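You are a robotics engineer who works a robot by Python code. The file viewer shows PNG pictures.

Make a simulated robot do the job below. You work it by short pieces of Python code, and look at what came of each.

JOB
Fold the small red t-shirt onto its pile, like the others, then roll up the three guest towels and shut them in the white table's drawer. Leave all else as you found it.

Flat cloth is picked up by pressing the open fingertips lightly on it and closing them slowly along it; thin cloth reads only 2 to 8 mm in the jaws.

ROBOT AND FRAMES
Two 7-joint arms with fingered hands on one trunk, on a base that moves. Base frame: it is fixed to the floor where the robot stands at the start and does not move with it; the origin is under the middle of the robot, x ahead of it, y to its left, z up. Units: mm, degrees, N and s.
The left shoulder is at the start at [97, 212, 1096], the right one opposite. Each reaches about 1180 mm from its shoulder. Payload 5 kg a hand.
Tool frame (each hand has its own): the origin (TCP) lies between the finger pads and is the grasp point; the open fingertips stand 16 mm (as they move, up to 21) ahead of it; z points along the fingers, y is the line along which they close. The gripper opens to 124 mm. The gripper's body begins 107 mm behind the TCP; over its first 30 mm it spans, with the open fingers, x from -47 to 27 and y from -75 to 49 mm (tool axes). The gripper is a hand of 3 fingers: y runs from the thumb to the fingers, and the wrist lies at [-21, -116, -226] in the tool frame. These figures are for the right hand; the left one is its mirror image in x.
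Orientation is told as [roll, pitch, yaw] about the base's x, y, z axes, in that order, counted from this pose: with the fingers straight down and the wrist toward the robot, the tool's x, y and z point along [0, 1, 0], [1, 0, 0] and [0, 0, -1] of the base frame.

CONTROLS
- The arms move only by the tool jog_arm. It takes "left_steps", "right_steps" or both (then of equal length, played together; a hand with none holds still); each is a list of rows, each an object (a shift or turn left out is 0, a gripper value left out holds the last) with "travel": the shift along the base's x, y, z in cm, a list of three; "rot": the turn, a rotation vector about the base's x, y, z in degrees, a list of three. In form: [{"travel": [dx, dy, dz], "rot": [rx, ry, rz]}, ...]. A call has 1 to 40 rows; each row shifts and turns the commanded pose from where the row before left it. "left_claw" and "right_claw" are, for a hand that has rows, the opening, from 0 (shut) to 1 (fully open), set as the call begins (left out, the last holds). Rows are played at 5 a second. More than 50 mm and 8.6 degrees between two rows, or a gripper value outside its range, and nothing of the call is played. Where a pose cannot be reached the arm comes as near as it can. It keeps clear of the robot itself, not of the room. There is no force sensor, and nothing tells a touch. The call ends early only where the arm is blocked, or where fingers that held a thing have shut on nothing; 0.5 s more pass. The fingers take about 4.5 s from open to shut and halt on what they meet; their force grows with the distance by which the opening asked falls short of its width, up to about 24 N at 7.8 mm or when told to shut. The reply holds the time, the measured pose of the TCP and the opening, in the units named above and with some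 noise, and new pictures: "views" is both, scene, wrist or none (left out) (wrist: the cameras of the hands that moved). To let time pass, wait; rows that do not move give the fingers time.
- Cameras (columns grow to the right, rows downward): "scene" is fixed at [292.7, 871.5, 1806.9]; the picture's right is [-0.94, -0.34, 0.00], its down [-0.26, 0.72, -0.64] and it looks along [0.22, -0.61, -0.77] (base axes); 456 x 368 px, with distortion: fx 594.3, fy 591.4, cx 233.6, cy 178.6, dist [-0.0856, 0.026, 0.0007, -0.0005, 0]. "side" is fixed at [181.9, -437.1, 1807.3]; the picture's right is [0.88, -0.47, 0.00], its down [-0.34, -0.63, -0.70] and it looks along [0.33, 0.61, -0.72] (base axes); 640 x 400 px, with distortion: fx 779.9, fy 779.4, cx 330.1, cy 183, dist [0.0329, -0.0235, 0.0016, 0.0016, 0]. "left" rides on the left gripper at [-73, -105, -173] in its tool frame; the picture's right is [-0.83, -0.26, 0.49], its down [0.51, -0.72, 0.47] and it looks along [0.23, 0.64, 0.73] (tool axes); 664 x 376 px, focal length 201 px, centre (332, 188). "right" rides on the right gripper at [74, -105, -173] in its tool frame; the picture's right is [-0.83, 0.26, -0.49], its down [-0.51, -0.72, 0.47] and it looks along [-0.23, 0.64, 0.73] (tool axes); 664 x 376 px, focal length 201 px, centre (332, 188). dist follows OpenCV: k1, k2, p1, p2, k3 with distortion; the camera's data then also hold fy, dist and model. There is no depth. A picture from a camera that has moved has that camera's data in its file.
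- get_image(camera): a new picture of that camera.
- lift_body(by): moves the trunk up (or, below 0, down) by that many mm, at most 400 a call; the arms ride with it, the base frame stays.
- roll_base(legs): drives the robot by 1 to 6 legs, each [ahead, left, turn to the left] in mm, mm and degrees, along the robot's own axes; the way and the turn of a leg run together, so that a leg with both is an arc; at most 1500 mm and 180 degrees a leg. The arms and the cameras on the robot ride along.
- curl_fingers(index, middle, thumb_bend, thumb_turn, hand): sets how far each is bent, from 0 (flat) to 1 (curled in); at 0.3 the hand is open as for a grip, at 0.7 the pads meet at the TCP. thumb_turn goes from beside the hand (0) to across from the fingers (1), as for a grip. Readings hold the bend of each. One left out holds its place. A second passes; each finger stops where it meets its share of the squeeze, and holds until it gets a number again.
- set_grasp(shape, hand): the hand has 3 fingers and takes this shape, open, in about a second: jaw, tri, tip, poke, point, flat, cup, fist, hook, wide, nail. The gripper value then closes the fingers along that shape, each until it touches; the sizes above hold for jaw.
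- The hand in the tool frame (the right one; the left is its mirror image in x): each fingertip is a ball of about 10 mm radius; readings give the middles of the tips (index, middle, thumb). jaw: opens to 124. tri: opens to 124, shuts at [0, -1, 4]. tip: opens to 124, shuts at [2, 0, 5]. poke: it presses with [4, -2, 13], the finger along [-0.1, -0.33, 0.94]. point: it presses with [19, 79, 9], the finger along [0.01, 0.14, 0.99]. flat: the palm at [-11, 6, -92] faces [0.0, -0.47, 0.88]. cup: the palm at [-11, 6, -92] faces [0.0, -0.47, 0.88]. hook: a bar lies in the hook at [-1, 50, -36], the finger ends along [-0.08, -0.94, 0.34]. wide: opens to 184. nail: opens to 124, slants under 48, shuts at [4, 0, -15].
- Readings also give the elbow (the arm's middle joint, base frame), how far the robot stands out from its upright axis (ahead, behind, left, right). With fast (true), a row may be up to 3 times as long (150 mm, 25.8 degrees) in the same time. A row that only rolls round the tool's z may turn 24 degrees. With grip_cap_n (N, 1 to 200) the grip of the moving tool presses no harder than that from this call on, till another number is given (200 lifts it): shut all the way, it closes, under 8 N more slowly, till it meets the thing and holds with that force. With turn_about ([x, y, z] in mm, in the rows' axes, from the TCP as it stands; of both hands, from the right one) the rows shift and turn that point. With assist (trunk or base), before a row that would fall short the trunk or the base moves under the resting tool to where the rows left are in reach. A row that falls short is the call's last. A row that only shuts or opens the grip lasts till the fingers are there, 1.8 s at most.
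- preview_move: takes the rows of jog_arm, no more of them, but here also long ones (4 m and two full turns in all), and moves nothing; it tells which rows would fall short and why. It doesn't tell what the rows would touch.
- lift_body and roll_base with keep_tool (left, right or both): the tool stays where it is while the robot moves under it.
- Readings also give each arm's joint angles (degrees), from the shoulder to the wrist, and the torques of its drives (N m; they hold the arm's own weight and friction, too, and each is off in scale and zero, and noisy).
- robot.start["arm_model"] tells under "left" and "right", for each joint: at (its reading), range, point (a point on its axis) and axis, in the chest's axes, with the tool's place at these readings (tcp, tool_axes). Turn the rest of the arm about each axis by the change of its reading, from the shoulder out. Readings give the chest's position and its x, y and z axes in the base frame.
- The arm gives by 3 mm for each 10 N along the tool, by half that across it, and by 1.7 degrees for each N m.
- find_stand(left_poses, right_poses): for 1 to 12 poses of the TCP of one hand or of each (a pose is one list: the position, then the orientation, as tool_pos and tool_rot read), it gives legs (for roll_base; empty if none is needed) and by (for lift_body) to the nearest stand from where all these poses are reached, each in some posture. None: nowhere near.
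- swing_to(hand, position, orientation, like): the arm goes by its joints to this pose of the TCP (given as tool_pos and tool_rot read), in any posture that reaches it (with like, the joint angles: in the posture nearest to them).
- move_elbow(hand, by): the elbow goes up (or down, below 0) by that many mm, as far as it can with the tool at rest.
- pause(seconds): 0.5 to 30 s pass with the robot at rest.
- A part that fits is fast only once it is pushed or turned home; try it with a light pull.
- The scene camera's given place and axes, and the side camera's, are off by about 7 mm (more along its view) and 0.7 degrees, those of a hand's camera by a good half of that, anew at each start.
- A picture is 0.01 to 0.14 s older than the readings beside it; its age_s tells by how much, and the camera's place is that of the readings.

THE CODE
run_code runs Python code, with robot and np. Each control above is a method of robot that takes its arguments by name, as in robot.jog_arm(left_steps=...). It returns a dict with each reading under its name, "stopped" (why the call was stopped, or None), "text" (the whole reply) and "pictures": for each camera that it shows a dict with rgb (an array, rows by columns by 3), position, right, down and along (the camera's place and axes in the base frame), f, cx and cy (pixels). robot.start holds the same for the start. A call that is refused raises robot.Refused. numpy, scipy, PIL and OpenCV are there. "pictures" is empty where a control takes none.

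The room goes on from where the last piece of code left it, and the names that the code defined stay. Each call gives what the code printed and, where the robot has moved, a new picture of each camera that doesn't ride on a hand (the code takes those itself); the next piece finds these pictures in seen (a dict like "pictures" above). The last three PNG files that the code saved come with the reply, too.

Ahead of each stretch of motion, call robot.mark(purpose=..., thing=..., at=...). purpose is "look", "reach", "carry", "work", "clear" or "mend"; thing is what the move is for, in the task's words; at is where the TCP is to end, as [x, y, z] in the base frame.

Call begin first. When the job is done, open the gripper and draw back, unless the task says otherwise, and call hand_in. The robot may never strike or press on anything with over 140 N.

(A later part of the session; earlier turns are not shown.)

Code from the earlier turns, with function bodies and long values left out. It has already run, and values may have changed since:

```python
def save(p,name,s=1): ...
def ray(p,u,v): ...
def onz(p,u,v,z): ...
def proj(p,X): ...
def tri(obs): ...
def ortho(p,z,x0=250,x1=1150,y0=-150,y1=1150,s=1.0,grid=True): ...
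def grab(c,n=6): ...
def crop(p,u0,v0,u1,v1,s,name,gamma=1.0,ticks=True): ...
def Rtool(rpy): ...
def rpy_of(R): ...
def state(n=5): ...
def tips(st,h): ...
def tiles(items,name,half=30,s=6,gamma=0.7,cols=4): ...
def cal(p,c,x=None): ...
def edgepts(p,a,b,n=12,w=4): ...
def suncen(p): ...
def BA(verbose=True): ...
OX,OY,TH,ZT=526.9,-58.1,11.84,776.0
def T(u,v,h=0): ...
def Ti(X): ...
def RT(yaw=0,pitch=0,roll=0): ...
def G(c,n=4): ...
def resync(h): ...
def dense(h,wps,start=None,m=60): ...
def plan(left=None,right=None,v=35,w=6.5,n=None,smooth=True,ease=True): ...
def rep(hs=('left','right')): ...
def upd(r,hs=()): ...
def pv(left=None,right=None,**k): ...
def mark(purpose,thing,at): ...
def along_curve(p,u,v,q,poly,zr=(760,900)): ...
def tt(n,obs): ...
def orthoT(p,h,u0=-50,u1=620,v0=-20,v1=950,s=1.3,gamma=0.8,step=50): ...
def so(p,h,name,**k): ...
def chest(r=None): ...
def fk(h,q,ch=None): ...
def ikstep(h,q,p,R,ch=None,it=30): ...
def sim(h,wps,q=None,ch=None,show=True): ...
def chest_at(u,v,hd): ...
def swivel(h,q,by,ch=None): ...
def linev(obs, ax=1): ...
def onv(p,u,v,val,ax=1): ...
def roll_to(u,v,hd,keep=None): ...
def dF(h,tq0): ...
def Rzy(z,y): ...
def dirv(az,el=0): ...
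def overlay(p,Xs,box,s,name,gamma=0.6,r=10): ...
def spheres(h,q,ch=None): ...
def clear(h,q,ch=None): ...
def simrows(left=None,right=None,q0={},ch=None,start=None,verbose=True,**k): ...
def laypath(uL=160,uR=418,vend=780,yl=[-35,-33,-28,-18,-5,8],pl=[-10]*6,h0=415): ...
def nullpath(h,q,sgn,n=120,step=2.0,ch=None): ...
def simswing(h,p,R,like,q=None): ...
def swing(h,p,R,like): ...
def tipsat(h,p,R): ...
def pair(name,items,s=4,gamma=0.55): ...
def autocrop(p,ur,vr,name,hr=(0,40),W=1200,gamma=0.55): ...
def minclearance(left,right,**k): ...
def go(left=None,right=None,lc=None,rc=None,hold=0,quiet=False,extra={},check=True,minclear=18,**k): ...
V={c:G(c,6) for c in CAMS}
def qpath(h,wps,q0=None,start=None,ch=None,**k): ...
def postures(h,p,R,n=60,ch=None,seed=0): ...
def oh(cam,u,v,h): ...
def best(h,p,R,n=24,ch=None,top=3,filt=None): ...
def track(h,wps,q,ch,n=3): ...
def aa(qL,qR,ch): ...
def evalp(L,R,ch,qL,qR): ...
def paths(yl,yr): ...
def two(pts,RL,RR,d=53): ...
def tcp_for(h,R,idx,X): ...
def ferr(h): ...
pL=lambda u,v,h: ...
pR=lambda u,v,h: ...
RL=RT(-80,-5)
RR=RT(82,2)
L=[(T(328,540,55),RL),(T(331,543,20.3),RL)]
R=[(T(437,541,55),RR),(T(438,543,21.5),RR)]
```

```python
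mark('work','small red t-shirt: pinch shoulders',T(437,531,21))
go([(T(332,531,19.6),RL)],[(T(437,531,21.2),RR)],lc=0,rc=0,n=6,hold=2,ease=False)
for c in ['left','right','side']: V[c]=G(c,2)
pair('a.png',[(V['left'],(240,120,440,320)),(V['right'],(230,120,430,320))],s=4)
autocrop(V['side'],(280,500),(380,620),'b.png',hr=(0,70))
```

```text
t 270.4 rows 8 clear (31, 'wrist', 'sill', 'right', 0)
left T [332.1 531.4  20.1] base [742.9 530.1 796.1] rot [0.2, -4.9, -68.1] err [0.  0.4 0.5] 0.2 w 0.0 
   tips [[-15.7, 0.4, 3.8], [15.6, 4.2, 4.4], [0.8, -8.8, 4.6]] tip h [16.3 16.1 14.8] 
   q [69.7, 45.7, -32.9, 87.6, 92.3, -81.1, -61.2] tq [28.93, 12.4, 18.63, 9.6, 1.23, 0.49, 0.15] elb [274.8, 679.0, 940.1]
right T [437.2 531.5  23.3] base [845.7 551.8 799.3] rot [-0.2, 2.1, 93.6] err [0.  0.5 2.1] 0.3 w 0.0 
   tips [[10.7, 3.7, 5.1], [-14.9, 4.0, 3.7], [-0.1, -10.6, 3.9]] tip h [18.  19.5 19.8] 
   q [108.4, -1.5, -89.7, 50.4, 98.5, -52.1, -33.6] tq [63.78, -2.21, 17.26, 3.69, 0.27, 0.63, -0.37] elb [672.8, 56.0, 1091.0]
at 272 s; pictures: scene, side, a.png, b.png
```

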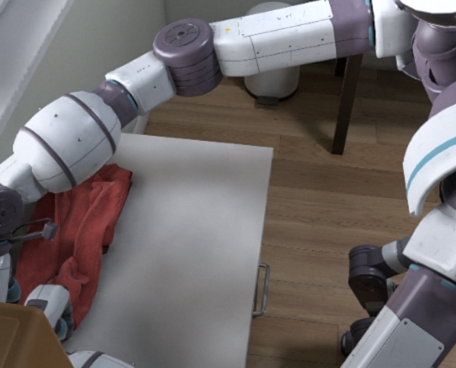

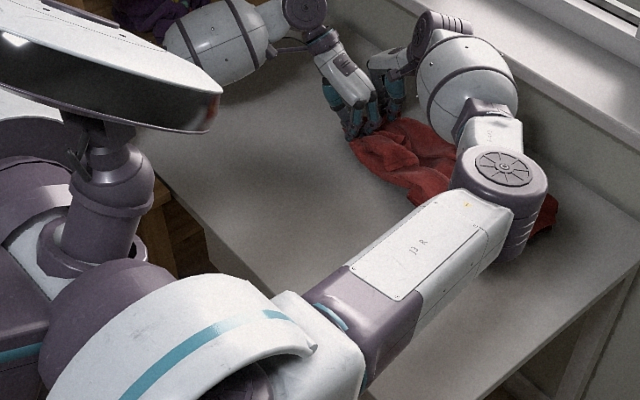

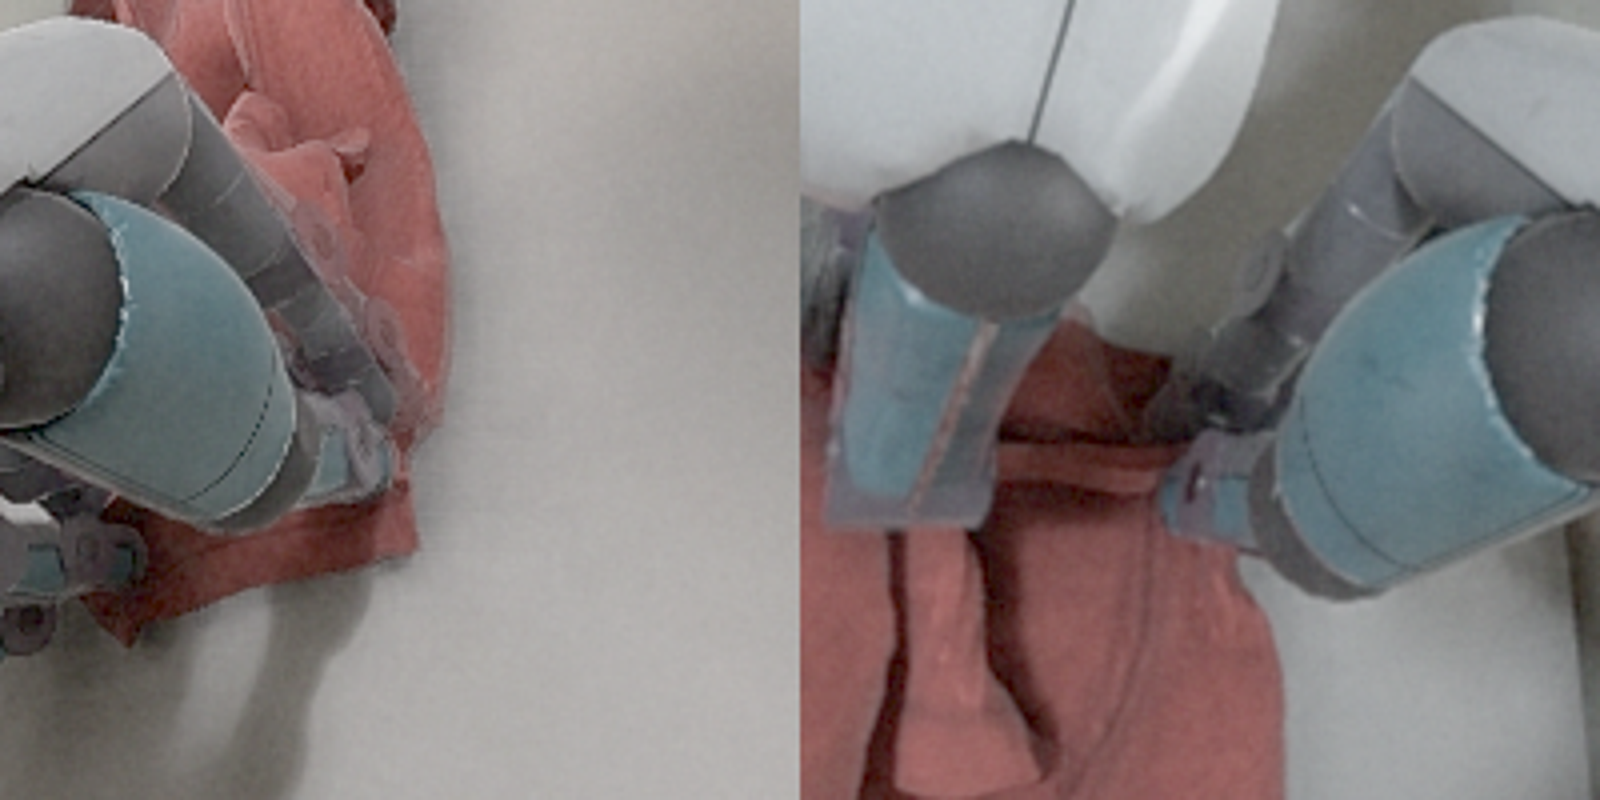

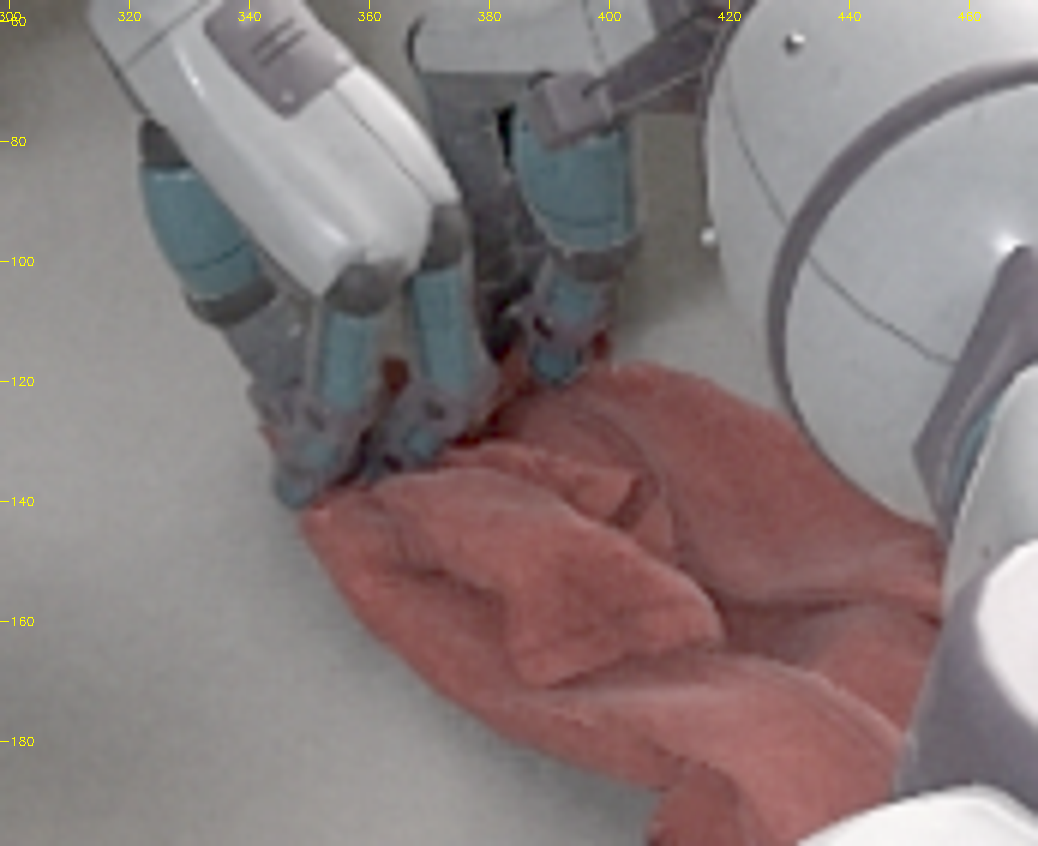

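```python
def arc(pts):
    L=[(T(332+du,v,h),RT(-80,-5+pl)) for v,h,du,pl,yr in pts]
    R=[(T(437+du,v,h+1.5),RT(yr,2-pl)) for v,h,du,pl,yr in pts]
    return L,R
A1=[(527,50,0,0,82),(505,120,2,0,82)]
A2=[(460,180,4,2,81),(395,217,6,5,80),(311,222,8,9,79),(235,185,9,14,78),(195,130,10,18,77)]
A3=[(186,92,10,20,76)]
q,st=simrows(*arc(A1));q,st=simrows(*arc(A2),q0=q,start=st);q,st=simrows(*arc(A3),q0=q,start=st)
mark('work','small red t-shirt: fold neck half over the hem',T(447,186,93))
go(*arc(A1),v=26)
for c in ['left','right','side']: V[c]=G(c,2)
pair('a.png',[(V['left'],(240,120,440,320)),(V['right'],(230,120,430,320))],s=4)
autocrop(V['side'],(280,500),(330,620),'b.png',hr=(0,140))
```

```text
left 5 rows err 0.2 clear (44, 'elbow', 'towels', 0) q [ 76.  46. -32.  92.  94. -86. -52.] elb [-68. 773. 194.] wr [331. 642. 335.]
right 5 rows err 0.2 clear (40, 'wrist', 'sill', 0) q [115.   3. -88.  58. 100. -57. -29.] elb [179.  41. 367.] wr [445. 395. 351.]
  arm-arm (24, 'hand', 'hand', 0)
left 13 rows err 0.2 clear (73, 'elbow', 'towels', 0) q [ 93.  19. -55.  91.  72. -91. -23.] elb [ 90. 581. 219.] wr [352. 260. 376.]
right 13 rows err 0.2 clear (57, 'hand', 'sill', 12) q [103.  41. -75.  84. 112. -49. -46.] elb [  87. -260.  311.] wr [429.  21. 316.]
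  arm-arm (10, 'hand', 'hand', 11)
left 2 rows err 0.0 clear (123, 'elbow', 'table', 1) q [ 91.  18. -58.  90.  69. -90. -23.] elb [ 88. 571. 206.] wr [354. 242. 340.]
right 2 rows err 0.0 clear (50, 'hand', 'sill', 1) q [ 99.  42. -74.  83. 113. -46. -50.] elb [  75. -266.  288.] wr [424.   6. 272.]
  arm-arm (7, 'hand', 'hand', 1)
t 274.8 rows 6 clear (37, 'wrist', 'sill', 'right', 0)
left T [334.4 505.7 120.2] base [750.4 505.4 896.2] rot [0.2, -4.9, -68.1] err [0.2 0.7 0.2] 0.2 w 0.0 
   tips [[-11.3, 0.0, 3.8], [17.6, 9.1, 6.8], [6.2, -3.0, -1.1]] tip h [116.4 114.3 121.1] 
   q [76.1, 45.3, -31.9, 92.5, 93.5, -86.2, -52.0] tq [31.15, 11.1, 20.27, 8.31, 1.23, 0.81, 0.1] elb [303.1, 684.0, 968.0]
right T [438.8 505.6 120.2] base [852.6 526.8 896.2] rot [-0.1, 2.1, 93.6] err [-0.3  0.6 -1.3] 0.3 w 0.0 
   tips [[10.3, 4.2, 4.8], [-15.3, 3.5, 3.0], [-1.0, -11.1, 4.3]] tip h [115.2 117.1 116.3] 
   q [114.3, 3.5, -87.2, 58.3, 99.3, -57.2, -28.8] tq [70.43, 0.16, 21.36, 3.12, 0.48, 0.87, -0.23] elb [694.1, 18.9, 1140.0]
at 277 s; pictures: scene, side, a.png, b.png
```

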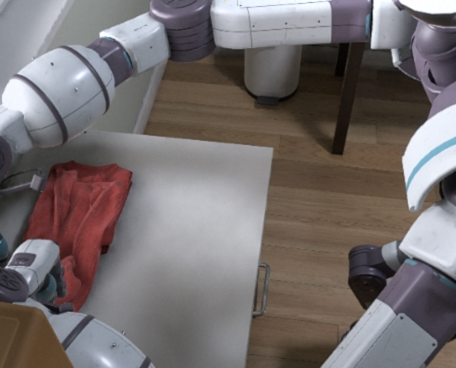

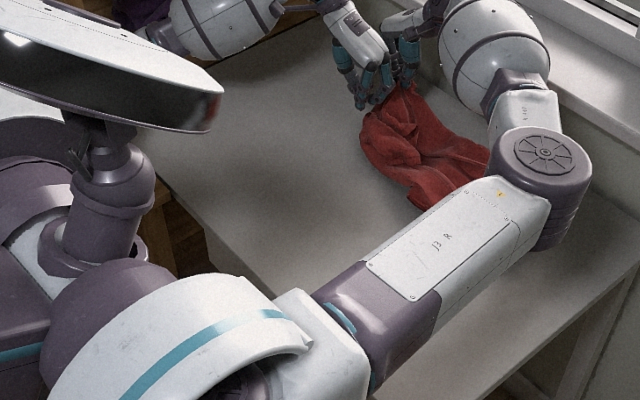

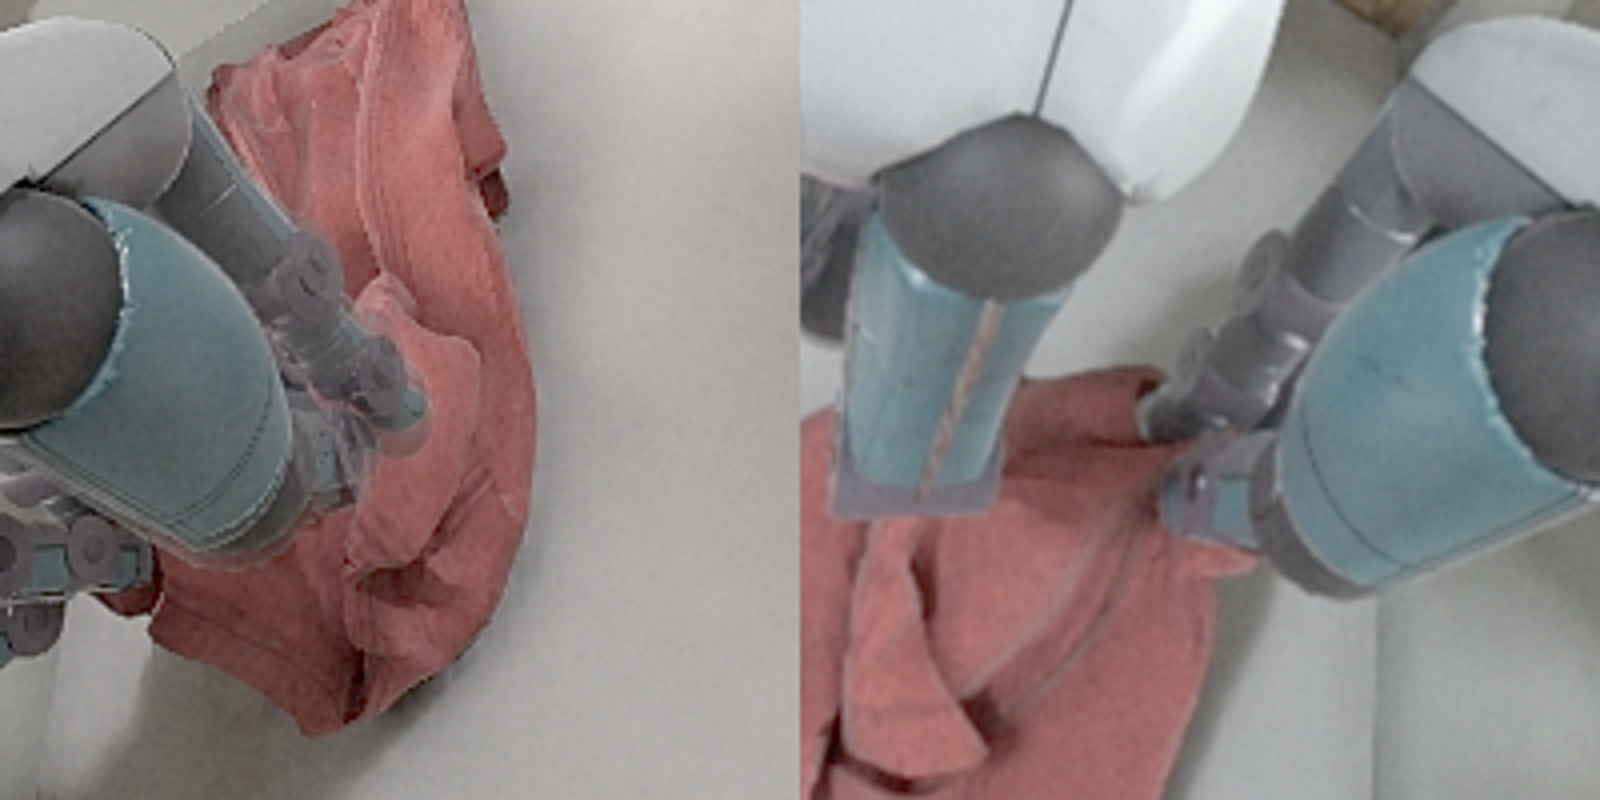

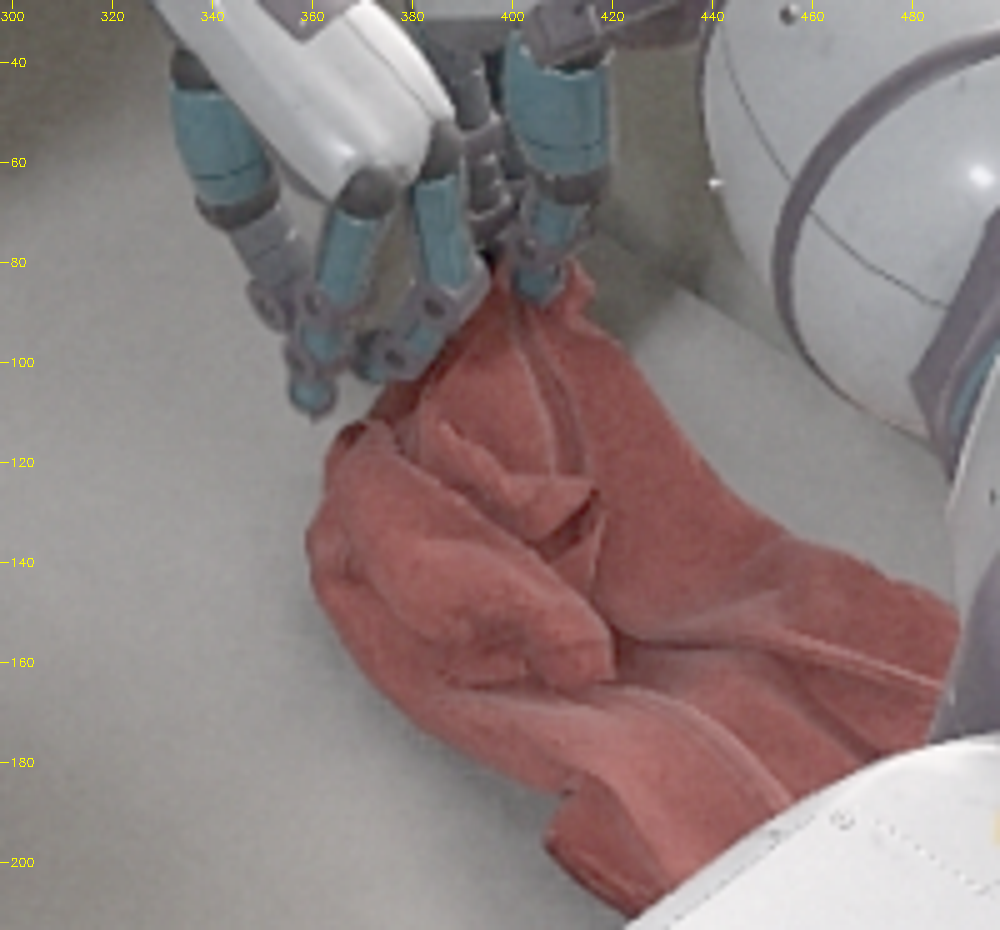

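```python
V['scene']=G('scene',3)
crop(V['left'],230,150,430,330,6,'a.png',0.55)
crop(V['right'],150,120,400,376,4,'b.png',0.55)
autocrop(V['scene'],(280,500),(300,620),'c.png',hr=(0,100))
```

```text
at 278 s; pictures: a.png, b.png, c.png
```

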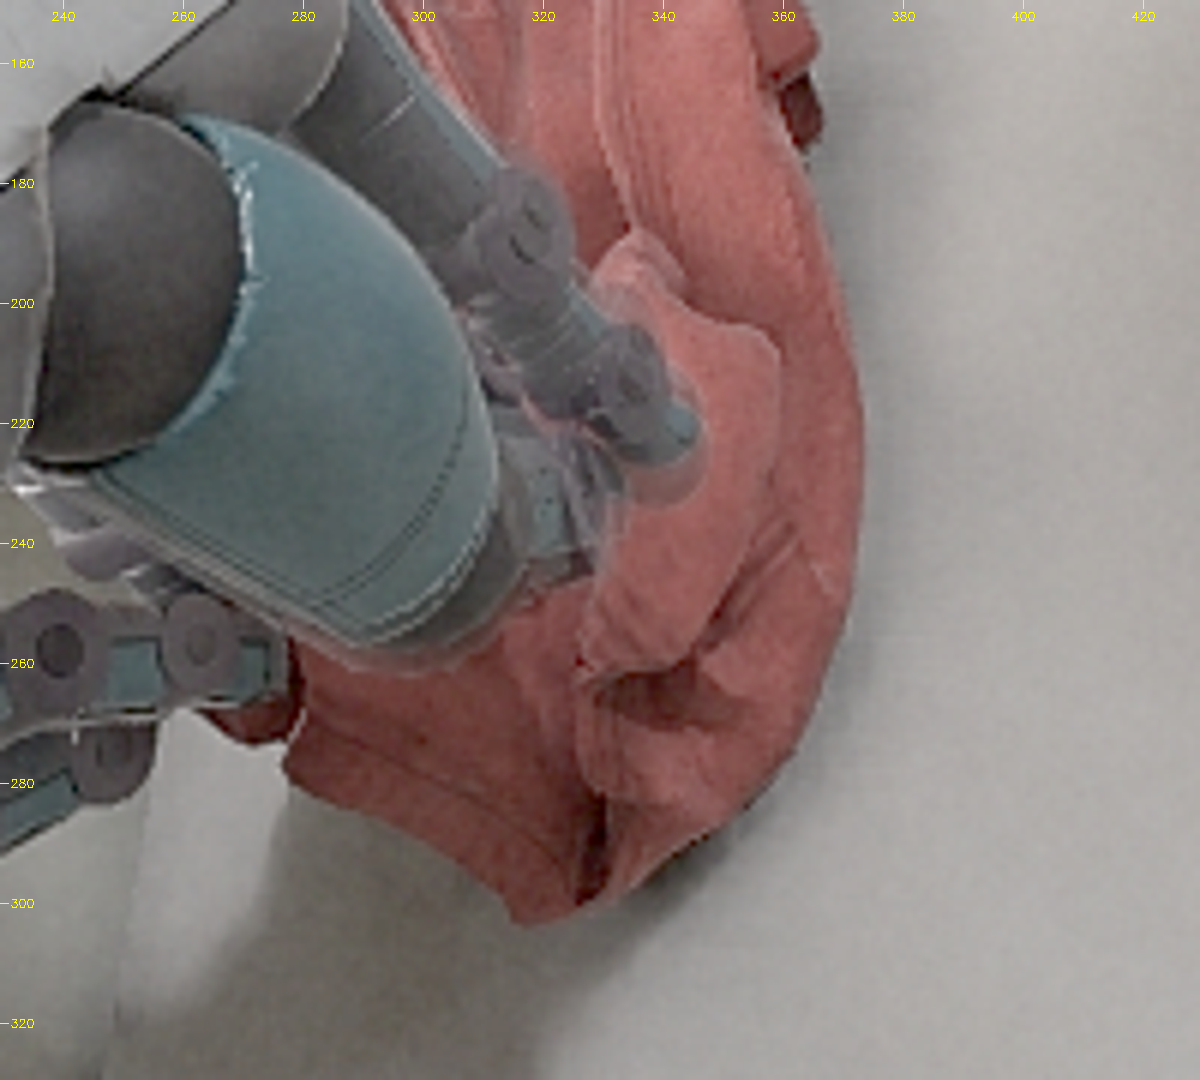

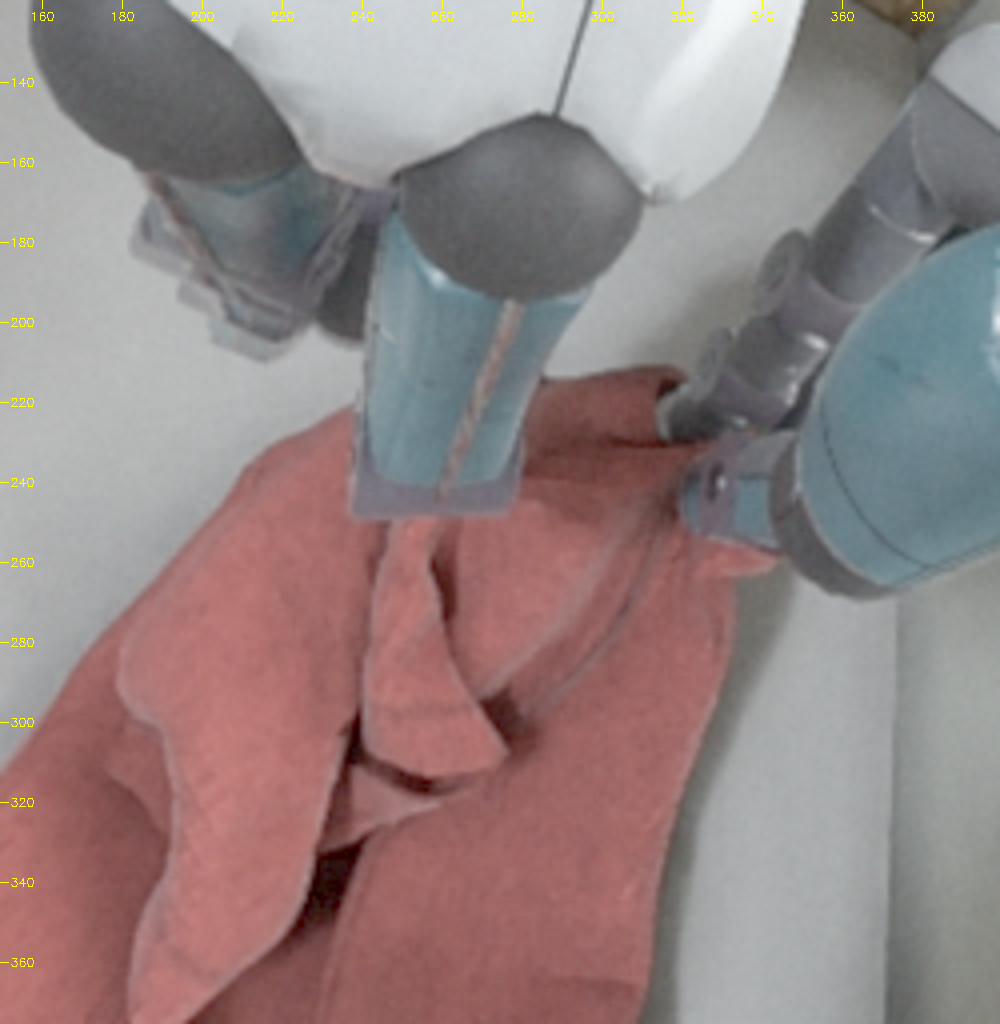

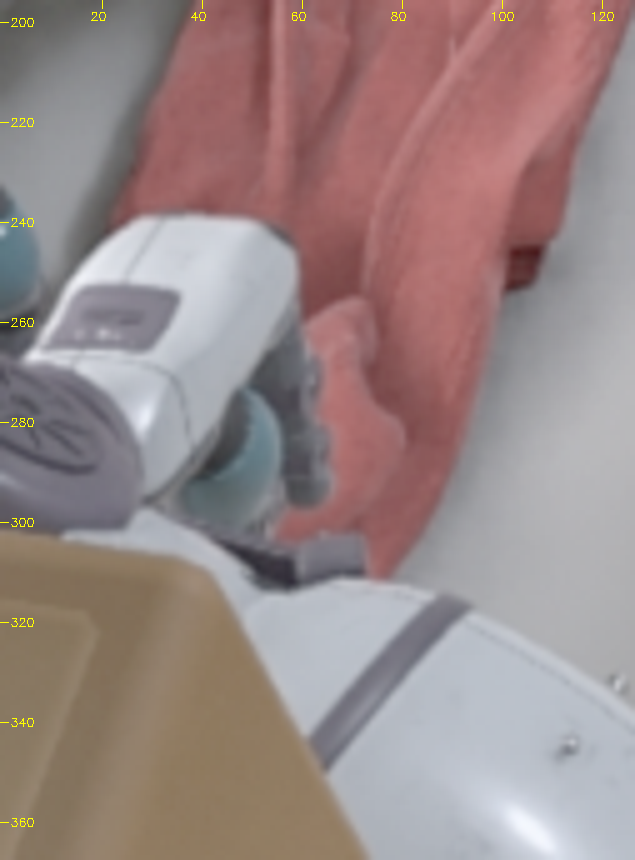

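```python
for n,(u,v) in dict(collar=(317,303),sh=(328,301),fold=(350,289),fold2=(368,262),farcol=(277,277)).items():
    print(n,[Ti(onz(V['left'],u,v,ZT+h)).round(0).tolist() for h in (6,25,50,100)])
V['left']=G('left',3);rep(['left'])
so(V['left'],10,'a.png',u0=250,u1=500,v0=380,v1=640,s=4,gamma=0.55)
```

```text
collar [[425.0, 547.0, 6.0], [412.0, 552.0, 25.0], [396.0, 558.0, 50.0], [362.0, 570.0, 100.0]]
sh [[406.0, 548.0, 6.0], [395.0, 552.0, 25.0], [380.0, 558.0, 50.0], [350.0, 570.0, 100.0]]
fold [[370.0, 539.0, 6.0], [361.0, 544.0, 25.0], [349.0, 551.0, 50.0], [326.0, 564.0, 100.0]]
fold2 [[336.0, 510.0, 6.0], [330.0, 517.0, 25.0], [321.0, 526.0, 50.0], [304.0, 545.0, 100.0]]
farcol [[509.0, 492.0, 6.0], [491.0, 500.0, 25.0], [467.0, 511.0, 50.0], [418.0, 533.0, 100.0]]
left T [334.4 505.7 120.2] base [750.4 505.4 896.2] rot [0.2, -4.9, -68.1] err [0.2 0.7 0.2] 0.2 w 0.0 
   tips [[-11.3, 0.0, 3.8], [17.6, 9.1, 6.8], [6.2, -3.0, -1.1]] tip h [116.4 114.3 121.1] 
   q [76.1, 45.3, -31.9, 92.5, 93.5, -86.2, -52.0] tq [31.15, 11.1, 20.27, 8.31, 1.23, 0.81, 0.1] elb [303.1, 684.0, 968.0]
at 278 s; pictures: a.png
```

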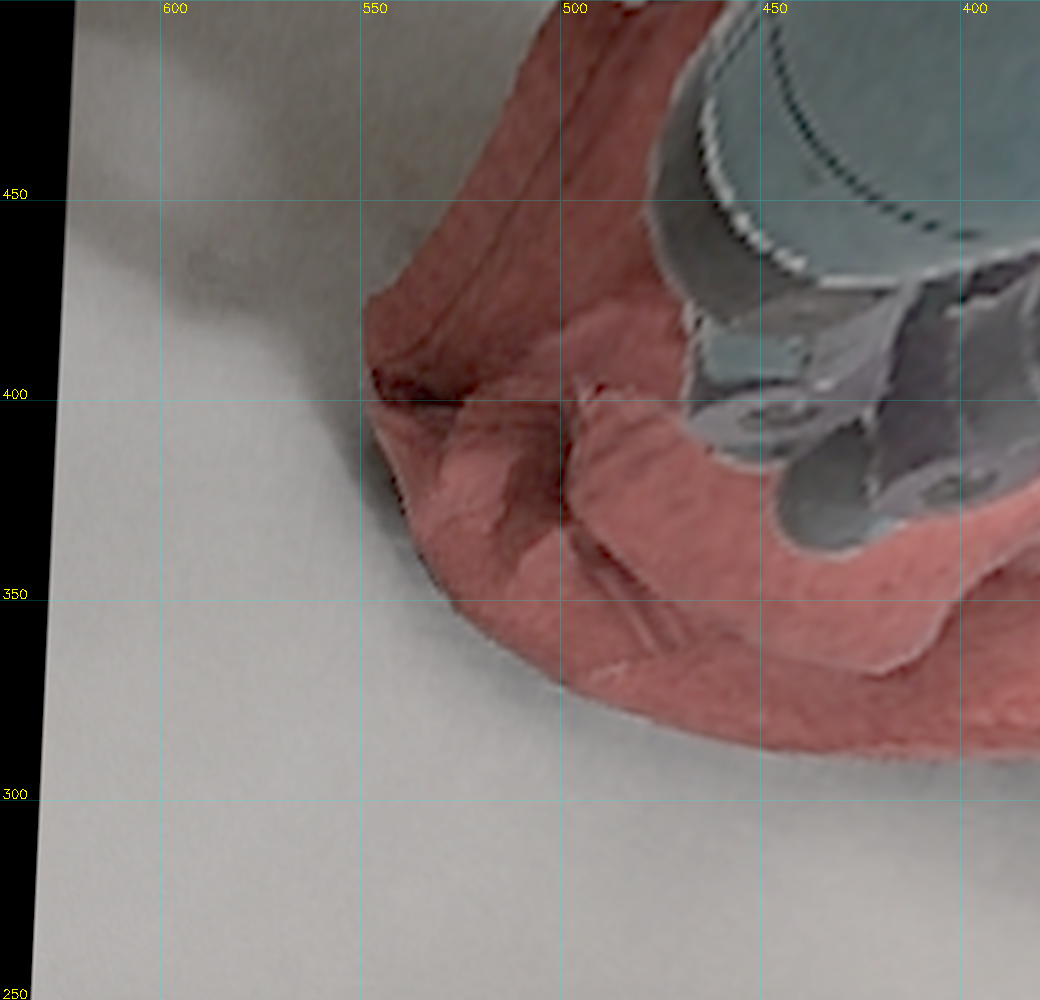

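```python
L=[(T(270,510,125),RL),(T(228,510,128),RL),(T(262,520,122),RL),(T(295,528,112),RL),(T(312,532,105),RL)]
R=[(T(385,502,126),RR),(T(345,498,126),RR),(T(383,515,100),RR),(T(420,527,62),RR),(T(437,531,29),RR)]
simrows(L,R,v=24)
mark('mend','small red t-shirt: lay neck end flat after the left grip slipped',T(437,531,29))
go(L,R,lc=0.36,v=24)
for c in ['left','right','side']: V[c]=G(c,2)
so(V['left'],10,'a.png',u0=250,u1=500,v0=380,v1=640,s=4,gamma=0.55)
autocrop(V['side'],(280,500),(330,620),'b.png',hr=(0,100))
```

```text
left 12 rows err 0.1 clear (65, 'elbow', 'towels', 10) q [ 72.  49. -30.  94.  95. -86. -54.] elb [-96. 791. 190.] wr [310. 669. 320.]
right 12 rows err 0.2 clear (36, 'wrist', 'sill', 11) q [108.  -1. -89.  51.  98. -53. -33.] elb [167.  79. 315.] wr [443. 421. 258.]
  arm-arm (21, 'hand', 'cam', 11)
t 281.4 rows 12 clear (36, 'wrist', 'sill', 'right', 11)
left T [311.6 532.  106.3] base [722.7 526.5 882.3] rot [0.0, -5.0, -68.1] err [-0.4 -0.1  1.3] 0.1 w 44.6 
   tips [[-7.9, 31.8, 5.7], [15.6, 31.9, 4.8], [-0.2, -33.0, 3.2]] tip h [103.4 104.3 100.2] 
   q [72.8, 49.0, -30.7, 94.3, 95.6, -85.2, -54.1] tq [28.59, 13.05, 20.88, 8.58, 1.21, 0.81, 0.14] elb [270.1, 698.1, 969.0]
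right T [436.5 531.6  28.3] base [845.  551.7 804.3] rot [-0.1, 2.2, 93.7] err [-0.7  0.4 -0.7] 0.3 w 0.0 
   tips [[10.3, 4.2, 4.8], [-15.3, 3.5, 3.0], [-1.0, -11.1, 4.3]] tip h [23.3 25.2 24.4] 
   q [108.9, -1.2, -89.9, 51.0, 98.9, -52.4, -33.2] tq [68.02, -0.5, 18.07, 4.1, 0.4, 0.86, -0.17] elb [674.9, 54.9, 1094.0]
at 282 s; pictures: scene, side, a.png, b.png
```

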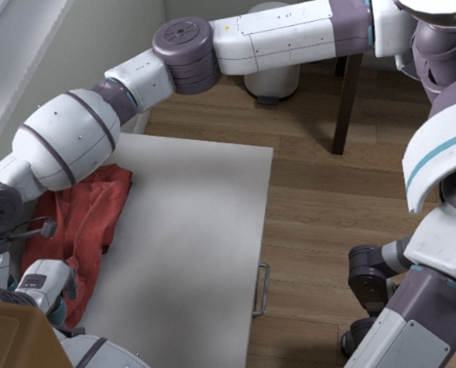

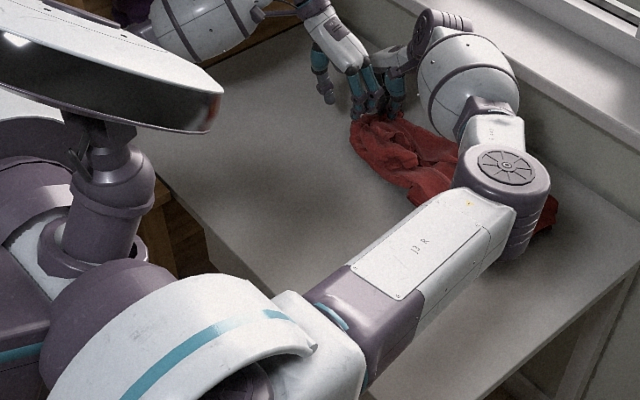

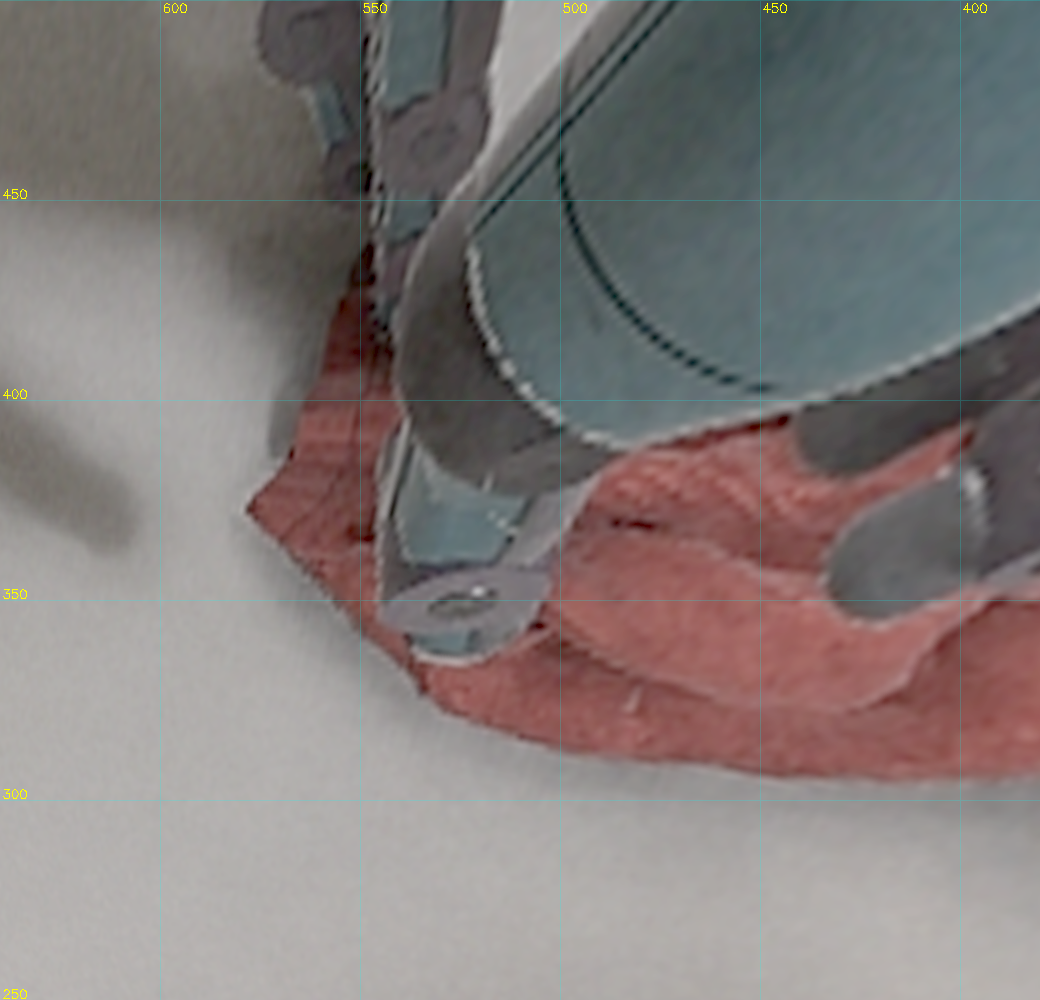

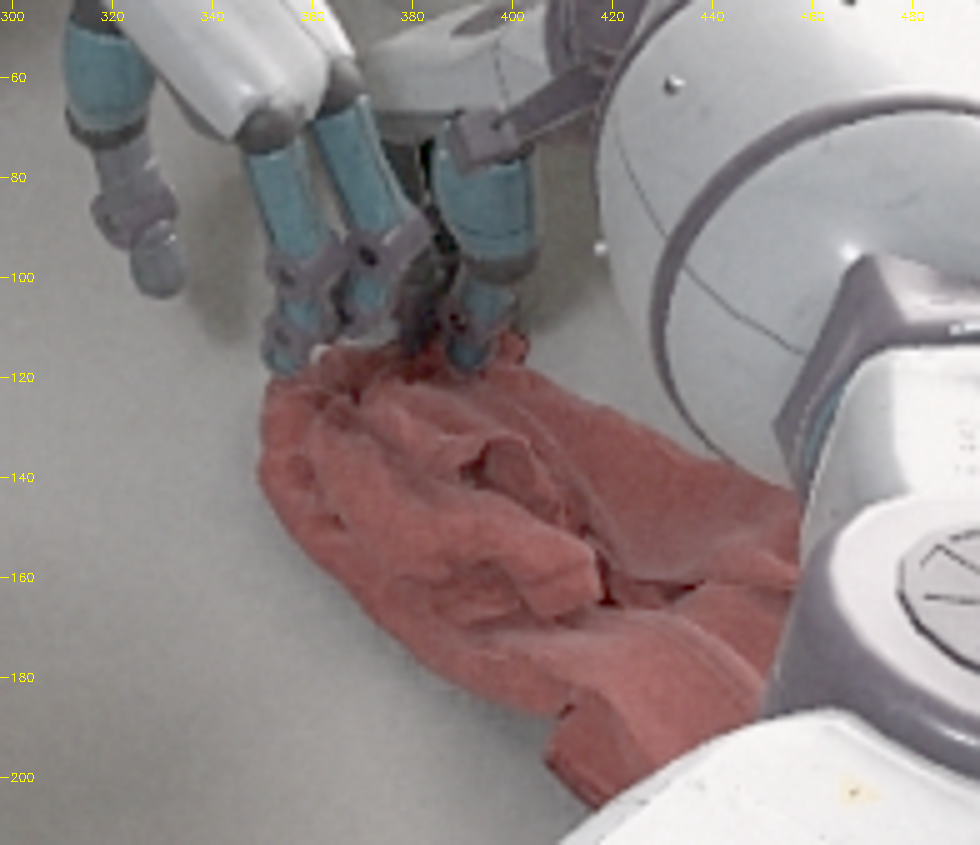

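```python
Ra=RT(-90,-12,22)
pT=lambda u,v,h,R:(tcp_for('left',R,[2],T(u,v,h)),R)
L=[pT(352,558,62,RT(-87,-10,16)),pT(363,555,15.5,Ra)]
q,st=simrows(L,None,v=22)
Rb=RT(-84,-10,6)
q,st=simrows([pT(322,562,15,Rb)],None,q0=q,start=st)
print(Ti(tipsat('left',*L[-1])).round(0))
mark('mend','small red t-shirt: draw near shoulder out flat',L[-1][0])
go(L,None,v=22,hold=1)
print(ferr('left'))
for c in ['left','right','side']: V[c]=G(c,2)
pair('a.png',[(V['left'],(240,120,440,320)),(V['right'],(200,120,400,320))],s=4)
```

```text
left 7 rows err 0.2 clear (12, 'elbow', 'towels', 6) q [ 62.  46. -26.  91.  95. -70. -82.] elb [-129.  773.  137.] wr [297. 682. 214.]
  arm-arm (19, 'hand', 'cam', 0)
left 4 rows err 0.0 clear (16, 'elbow', 'towels', 0) q [ 65.  47. -29.  90.  96. -78. -69.] elb [-119.  781.  154.] wr [307. 682. 227.]
  arm-arm (37, 'hand', 'hand', 0)
[[357. 491.  24.]
 [378. 492.  33.]
 [363. 555.  16.]
 [362. 523.  25.]]
too close (12, 'elbow', 'towels', 'left', 6)
Traceback (most recent call last):
  File "code129", line 9, in <module>
    go(L,None,v=22,hold=1)
    ~~^^^^^^^^^^^^^^^^^^^^
  File "code73", line 16, in go
    if mc[0]<minclear: print('too close',mc);raise RuntimeError('clearance')
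                                             ^^^^^^^^^^^^^^^^^^^^^^^^^^^^^^^
RuntimeError: clearance
at 282 s; pictures: none, as the robot has not moved
```

```python
Ra=RT(-88,-8,15);Rb=RT(-82,-6,2)
L=[pT(352,558,62,RT(-85,-7,11)),pT(363,555,15.5,Ra)]
q,st=simrows(L,None,v=22)
q,st=simrows([pT(322,562,15,Rb)],None,q0=q,start=st)
print(Ti(tipsat('left',*L[-1])).round(0))
go(L,None,v=22,hold=1,minclear=15)
print(ferr('left'))
for c in ['left','right','side']: V[c]=G(c,2)
pair('a.png',[(V['left'],(240,120,440,320)),(V['right'],(200,120,400,320))],s=4)
```

```text
left 7 rows err 0.1 clear (25, 'elbow', 'towels', 6) q [ 67.  45. -30.  89.  92. -75. -76.] elb [-104.  768.  150.] wr [321. 667. 228.]
  arm-arm (17, 'hand', 'cam', 1)
left 4 rows err 0.2 clear (28, 'elbow', 'towels', 0) q [ 68.  46. -32.  89.  93. -81. -64.] elb [-103.  776.  161.] wr [321. 669. 235.]
  arm-arm (23, 'hand', 'hand', 0)
[[358. 490.  20.]
 [381. 492.  27.]
 [363. 555.  16.]
 [363. 523.  23.]]
t 283.5 rows 8 clear (25, 'elbow', 'towels', 'left', 6)
left T [363.3 522.9  24. ] base [775.2 528.2 800. ] rot [15.1, -8.1, -76.2] err [-0.2  0.1  0.8] 0.1 w 44.6 
   tips [[-7.9, 31.8, 5.7], [15.6, 31.9, 4.8], [-0.2, -33.0, 3.2]] tip h [21.  27.9 16.2] 
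   q [66.8, 44.6, -29.2, 89.0, 91.8, -74.9, -75.8] tq [29.39, 12.92, 19.32, 10.66, 1.26, 0.64, 0.18] elb [268.0, 671.0, 925.1]
0.7951460129784209
at 284 s; pictures: scene, side, a.png
```

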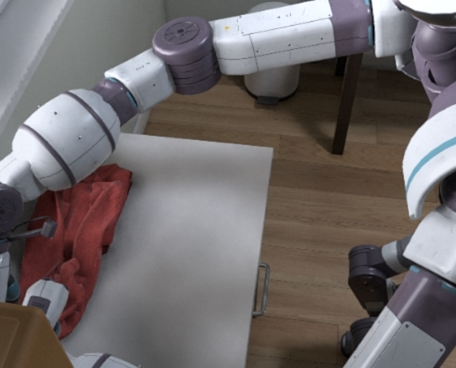

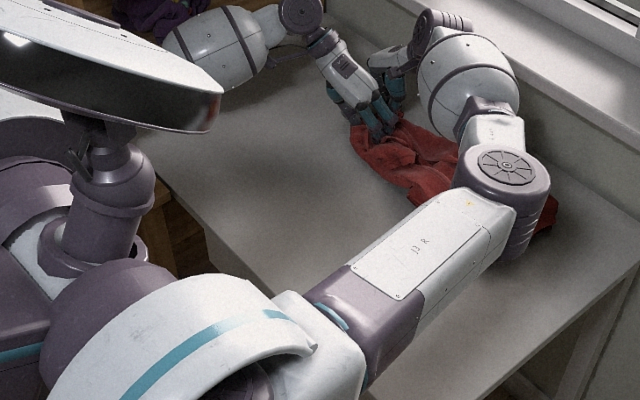

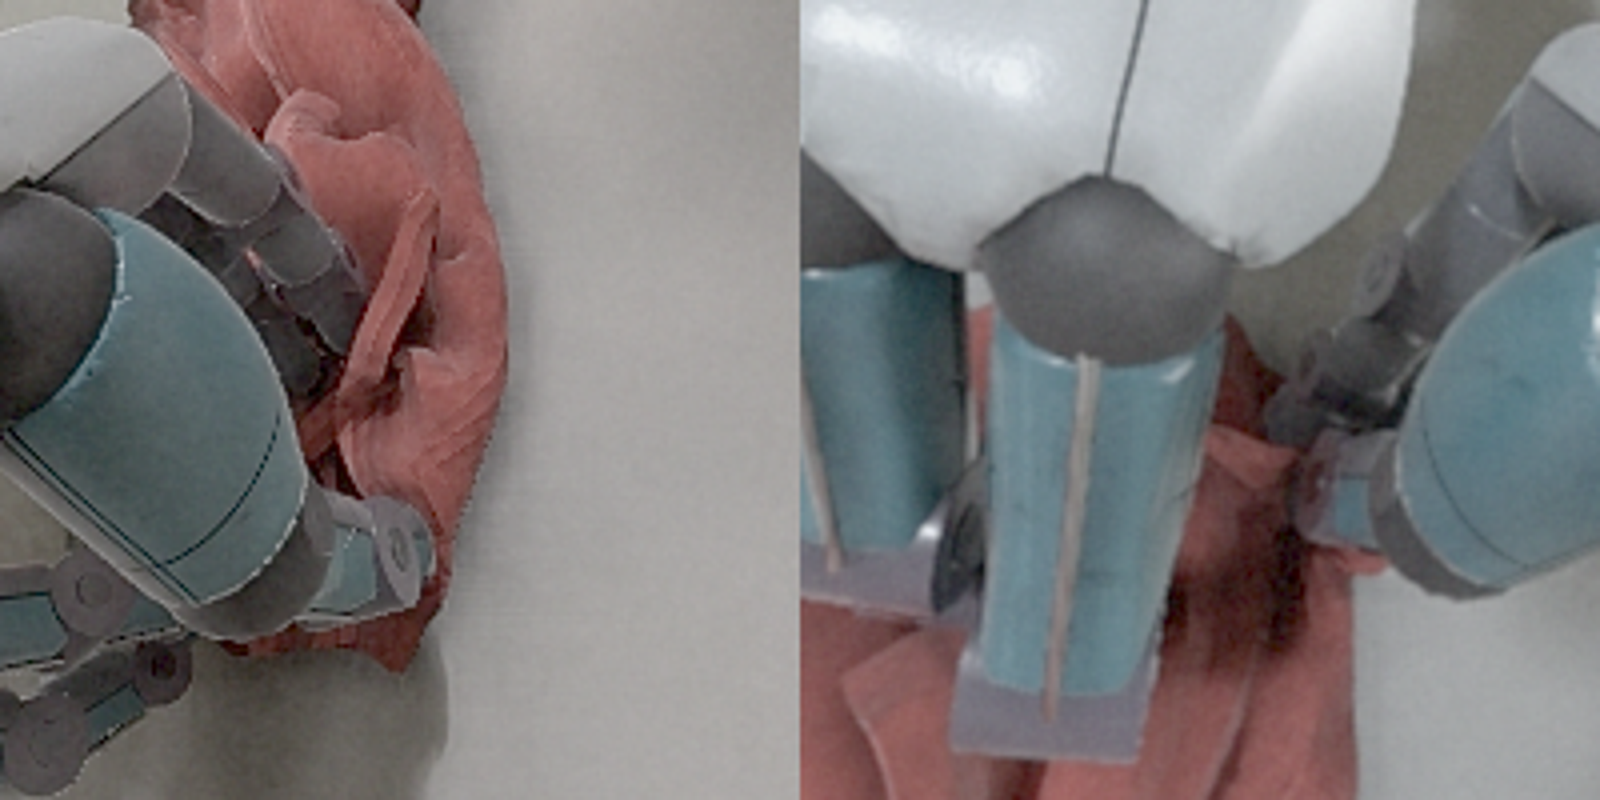

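```python
Rb=RT(-74,-12,5)
L=[pT(361,555,13.5,RT(-88,-11,15)),pT(321,562,13.2,Rb)]
q,st=simrows(L,None,v=12)
go(L,None,v=12,minclear=10)
print(ferr('left'))
for c in ['left','right','side']: V[c]=G(c,2)
pair('a.png',[(V['left'],(240,120,440,320)),(V['right'],(200,120,400,320))],s=4)
so(V['left'],10,'b.png',u0=250,u1=500,v0=380,v1=640,s=4,gamma=0.55)
```

```text
left 5 rows err 0.2 clear (19, 'elbow', 'towels', 0) q [ 62.  48. -27.  93.  94. -71. -61.] elb [-138.  786.  147.] wr [287. 686. 221.]
  arm-arm (23, 'hand', 'hand', 0)
t 285.0 rows 5 clear (19, 'elbow', 'towels', 'left', 0)
left T [329.7 531.3  24.9] base [740.6 529.5 800.9] rot [5.0, -12.1, -62.1] err [ 0.1 -0.3  1.7] 0.1 w 42.8 
   tips [[-7.9, 31.8, 5.7], [15.6, 31.9, 4.8], [-0.6, -32.8, 3.7]] tip h [25.3 28.2 14.4] 
   q [62.3, 48.3, -27.1, 93.0, 94.2, -70.8, -60.4] tq [25.38, 15.77, 19.15, 9.9, 1.24, 0.16, 0.19] elb [230.0, 685.1, 925.9]
1.7037025147151326
at 285 s; pictures: scene, side, a.png, b.png
```

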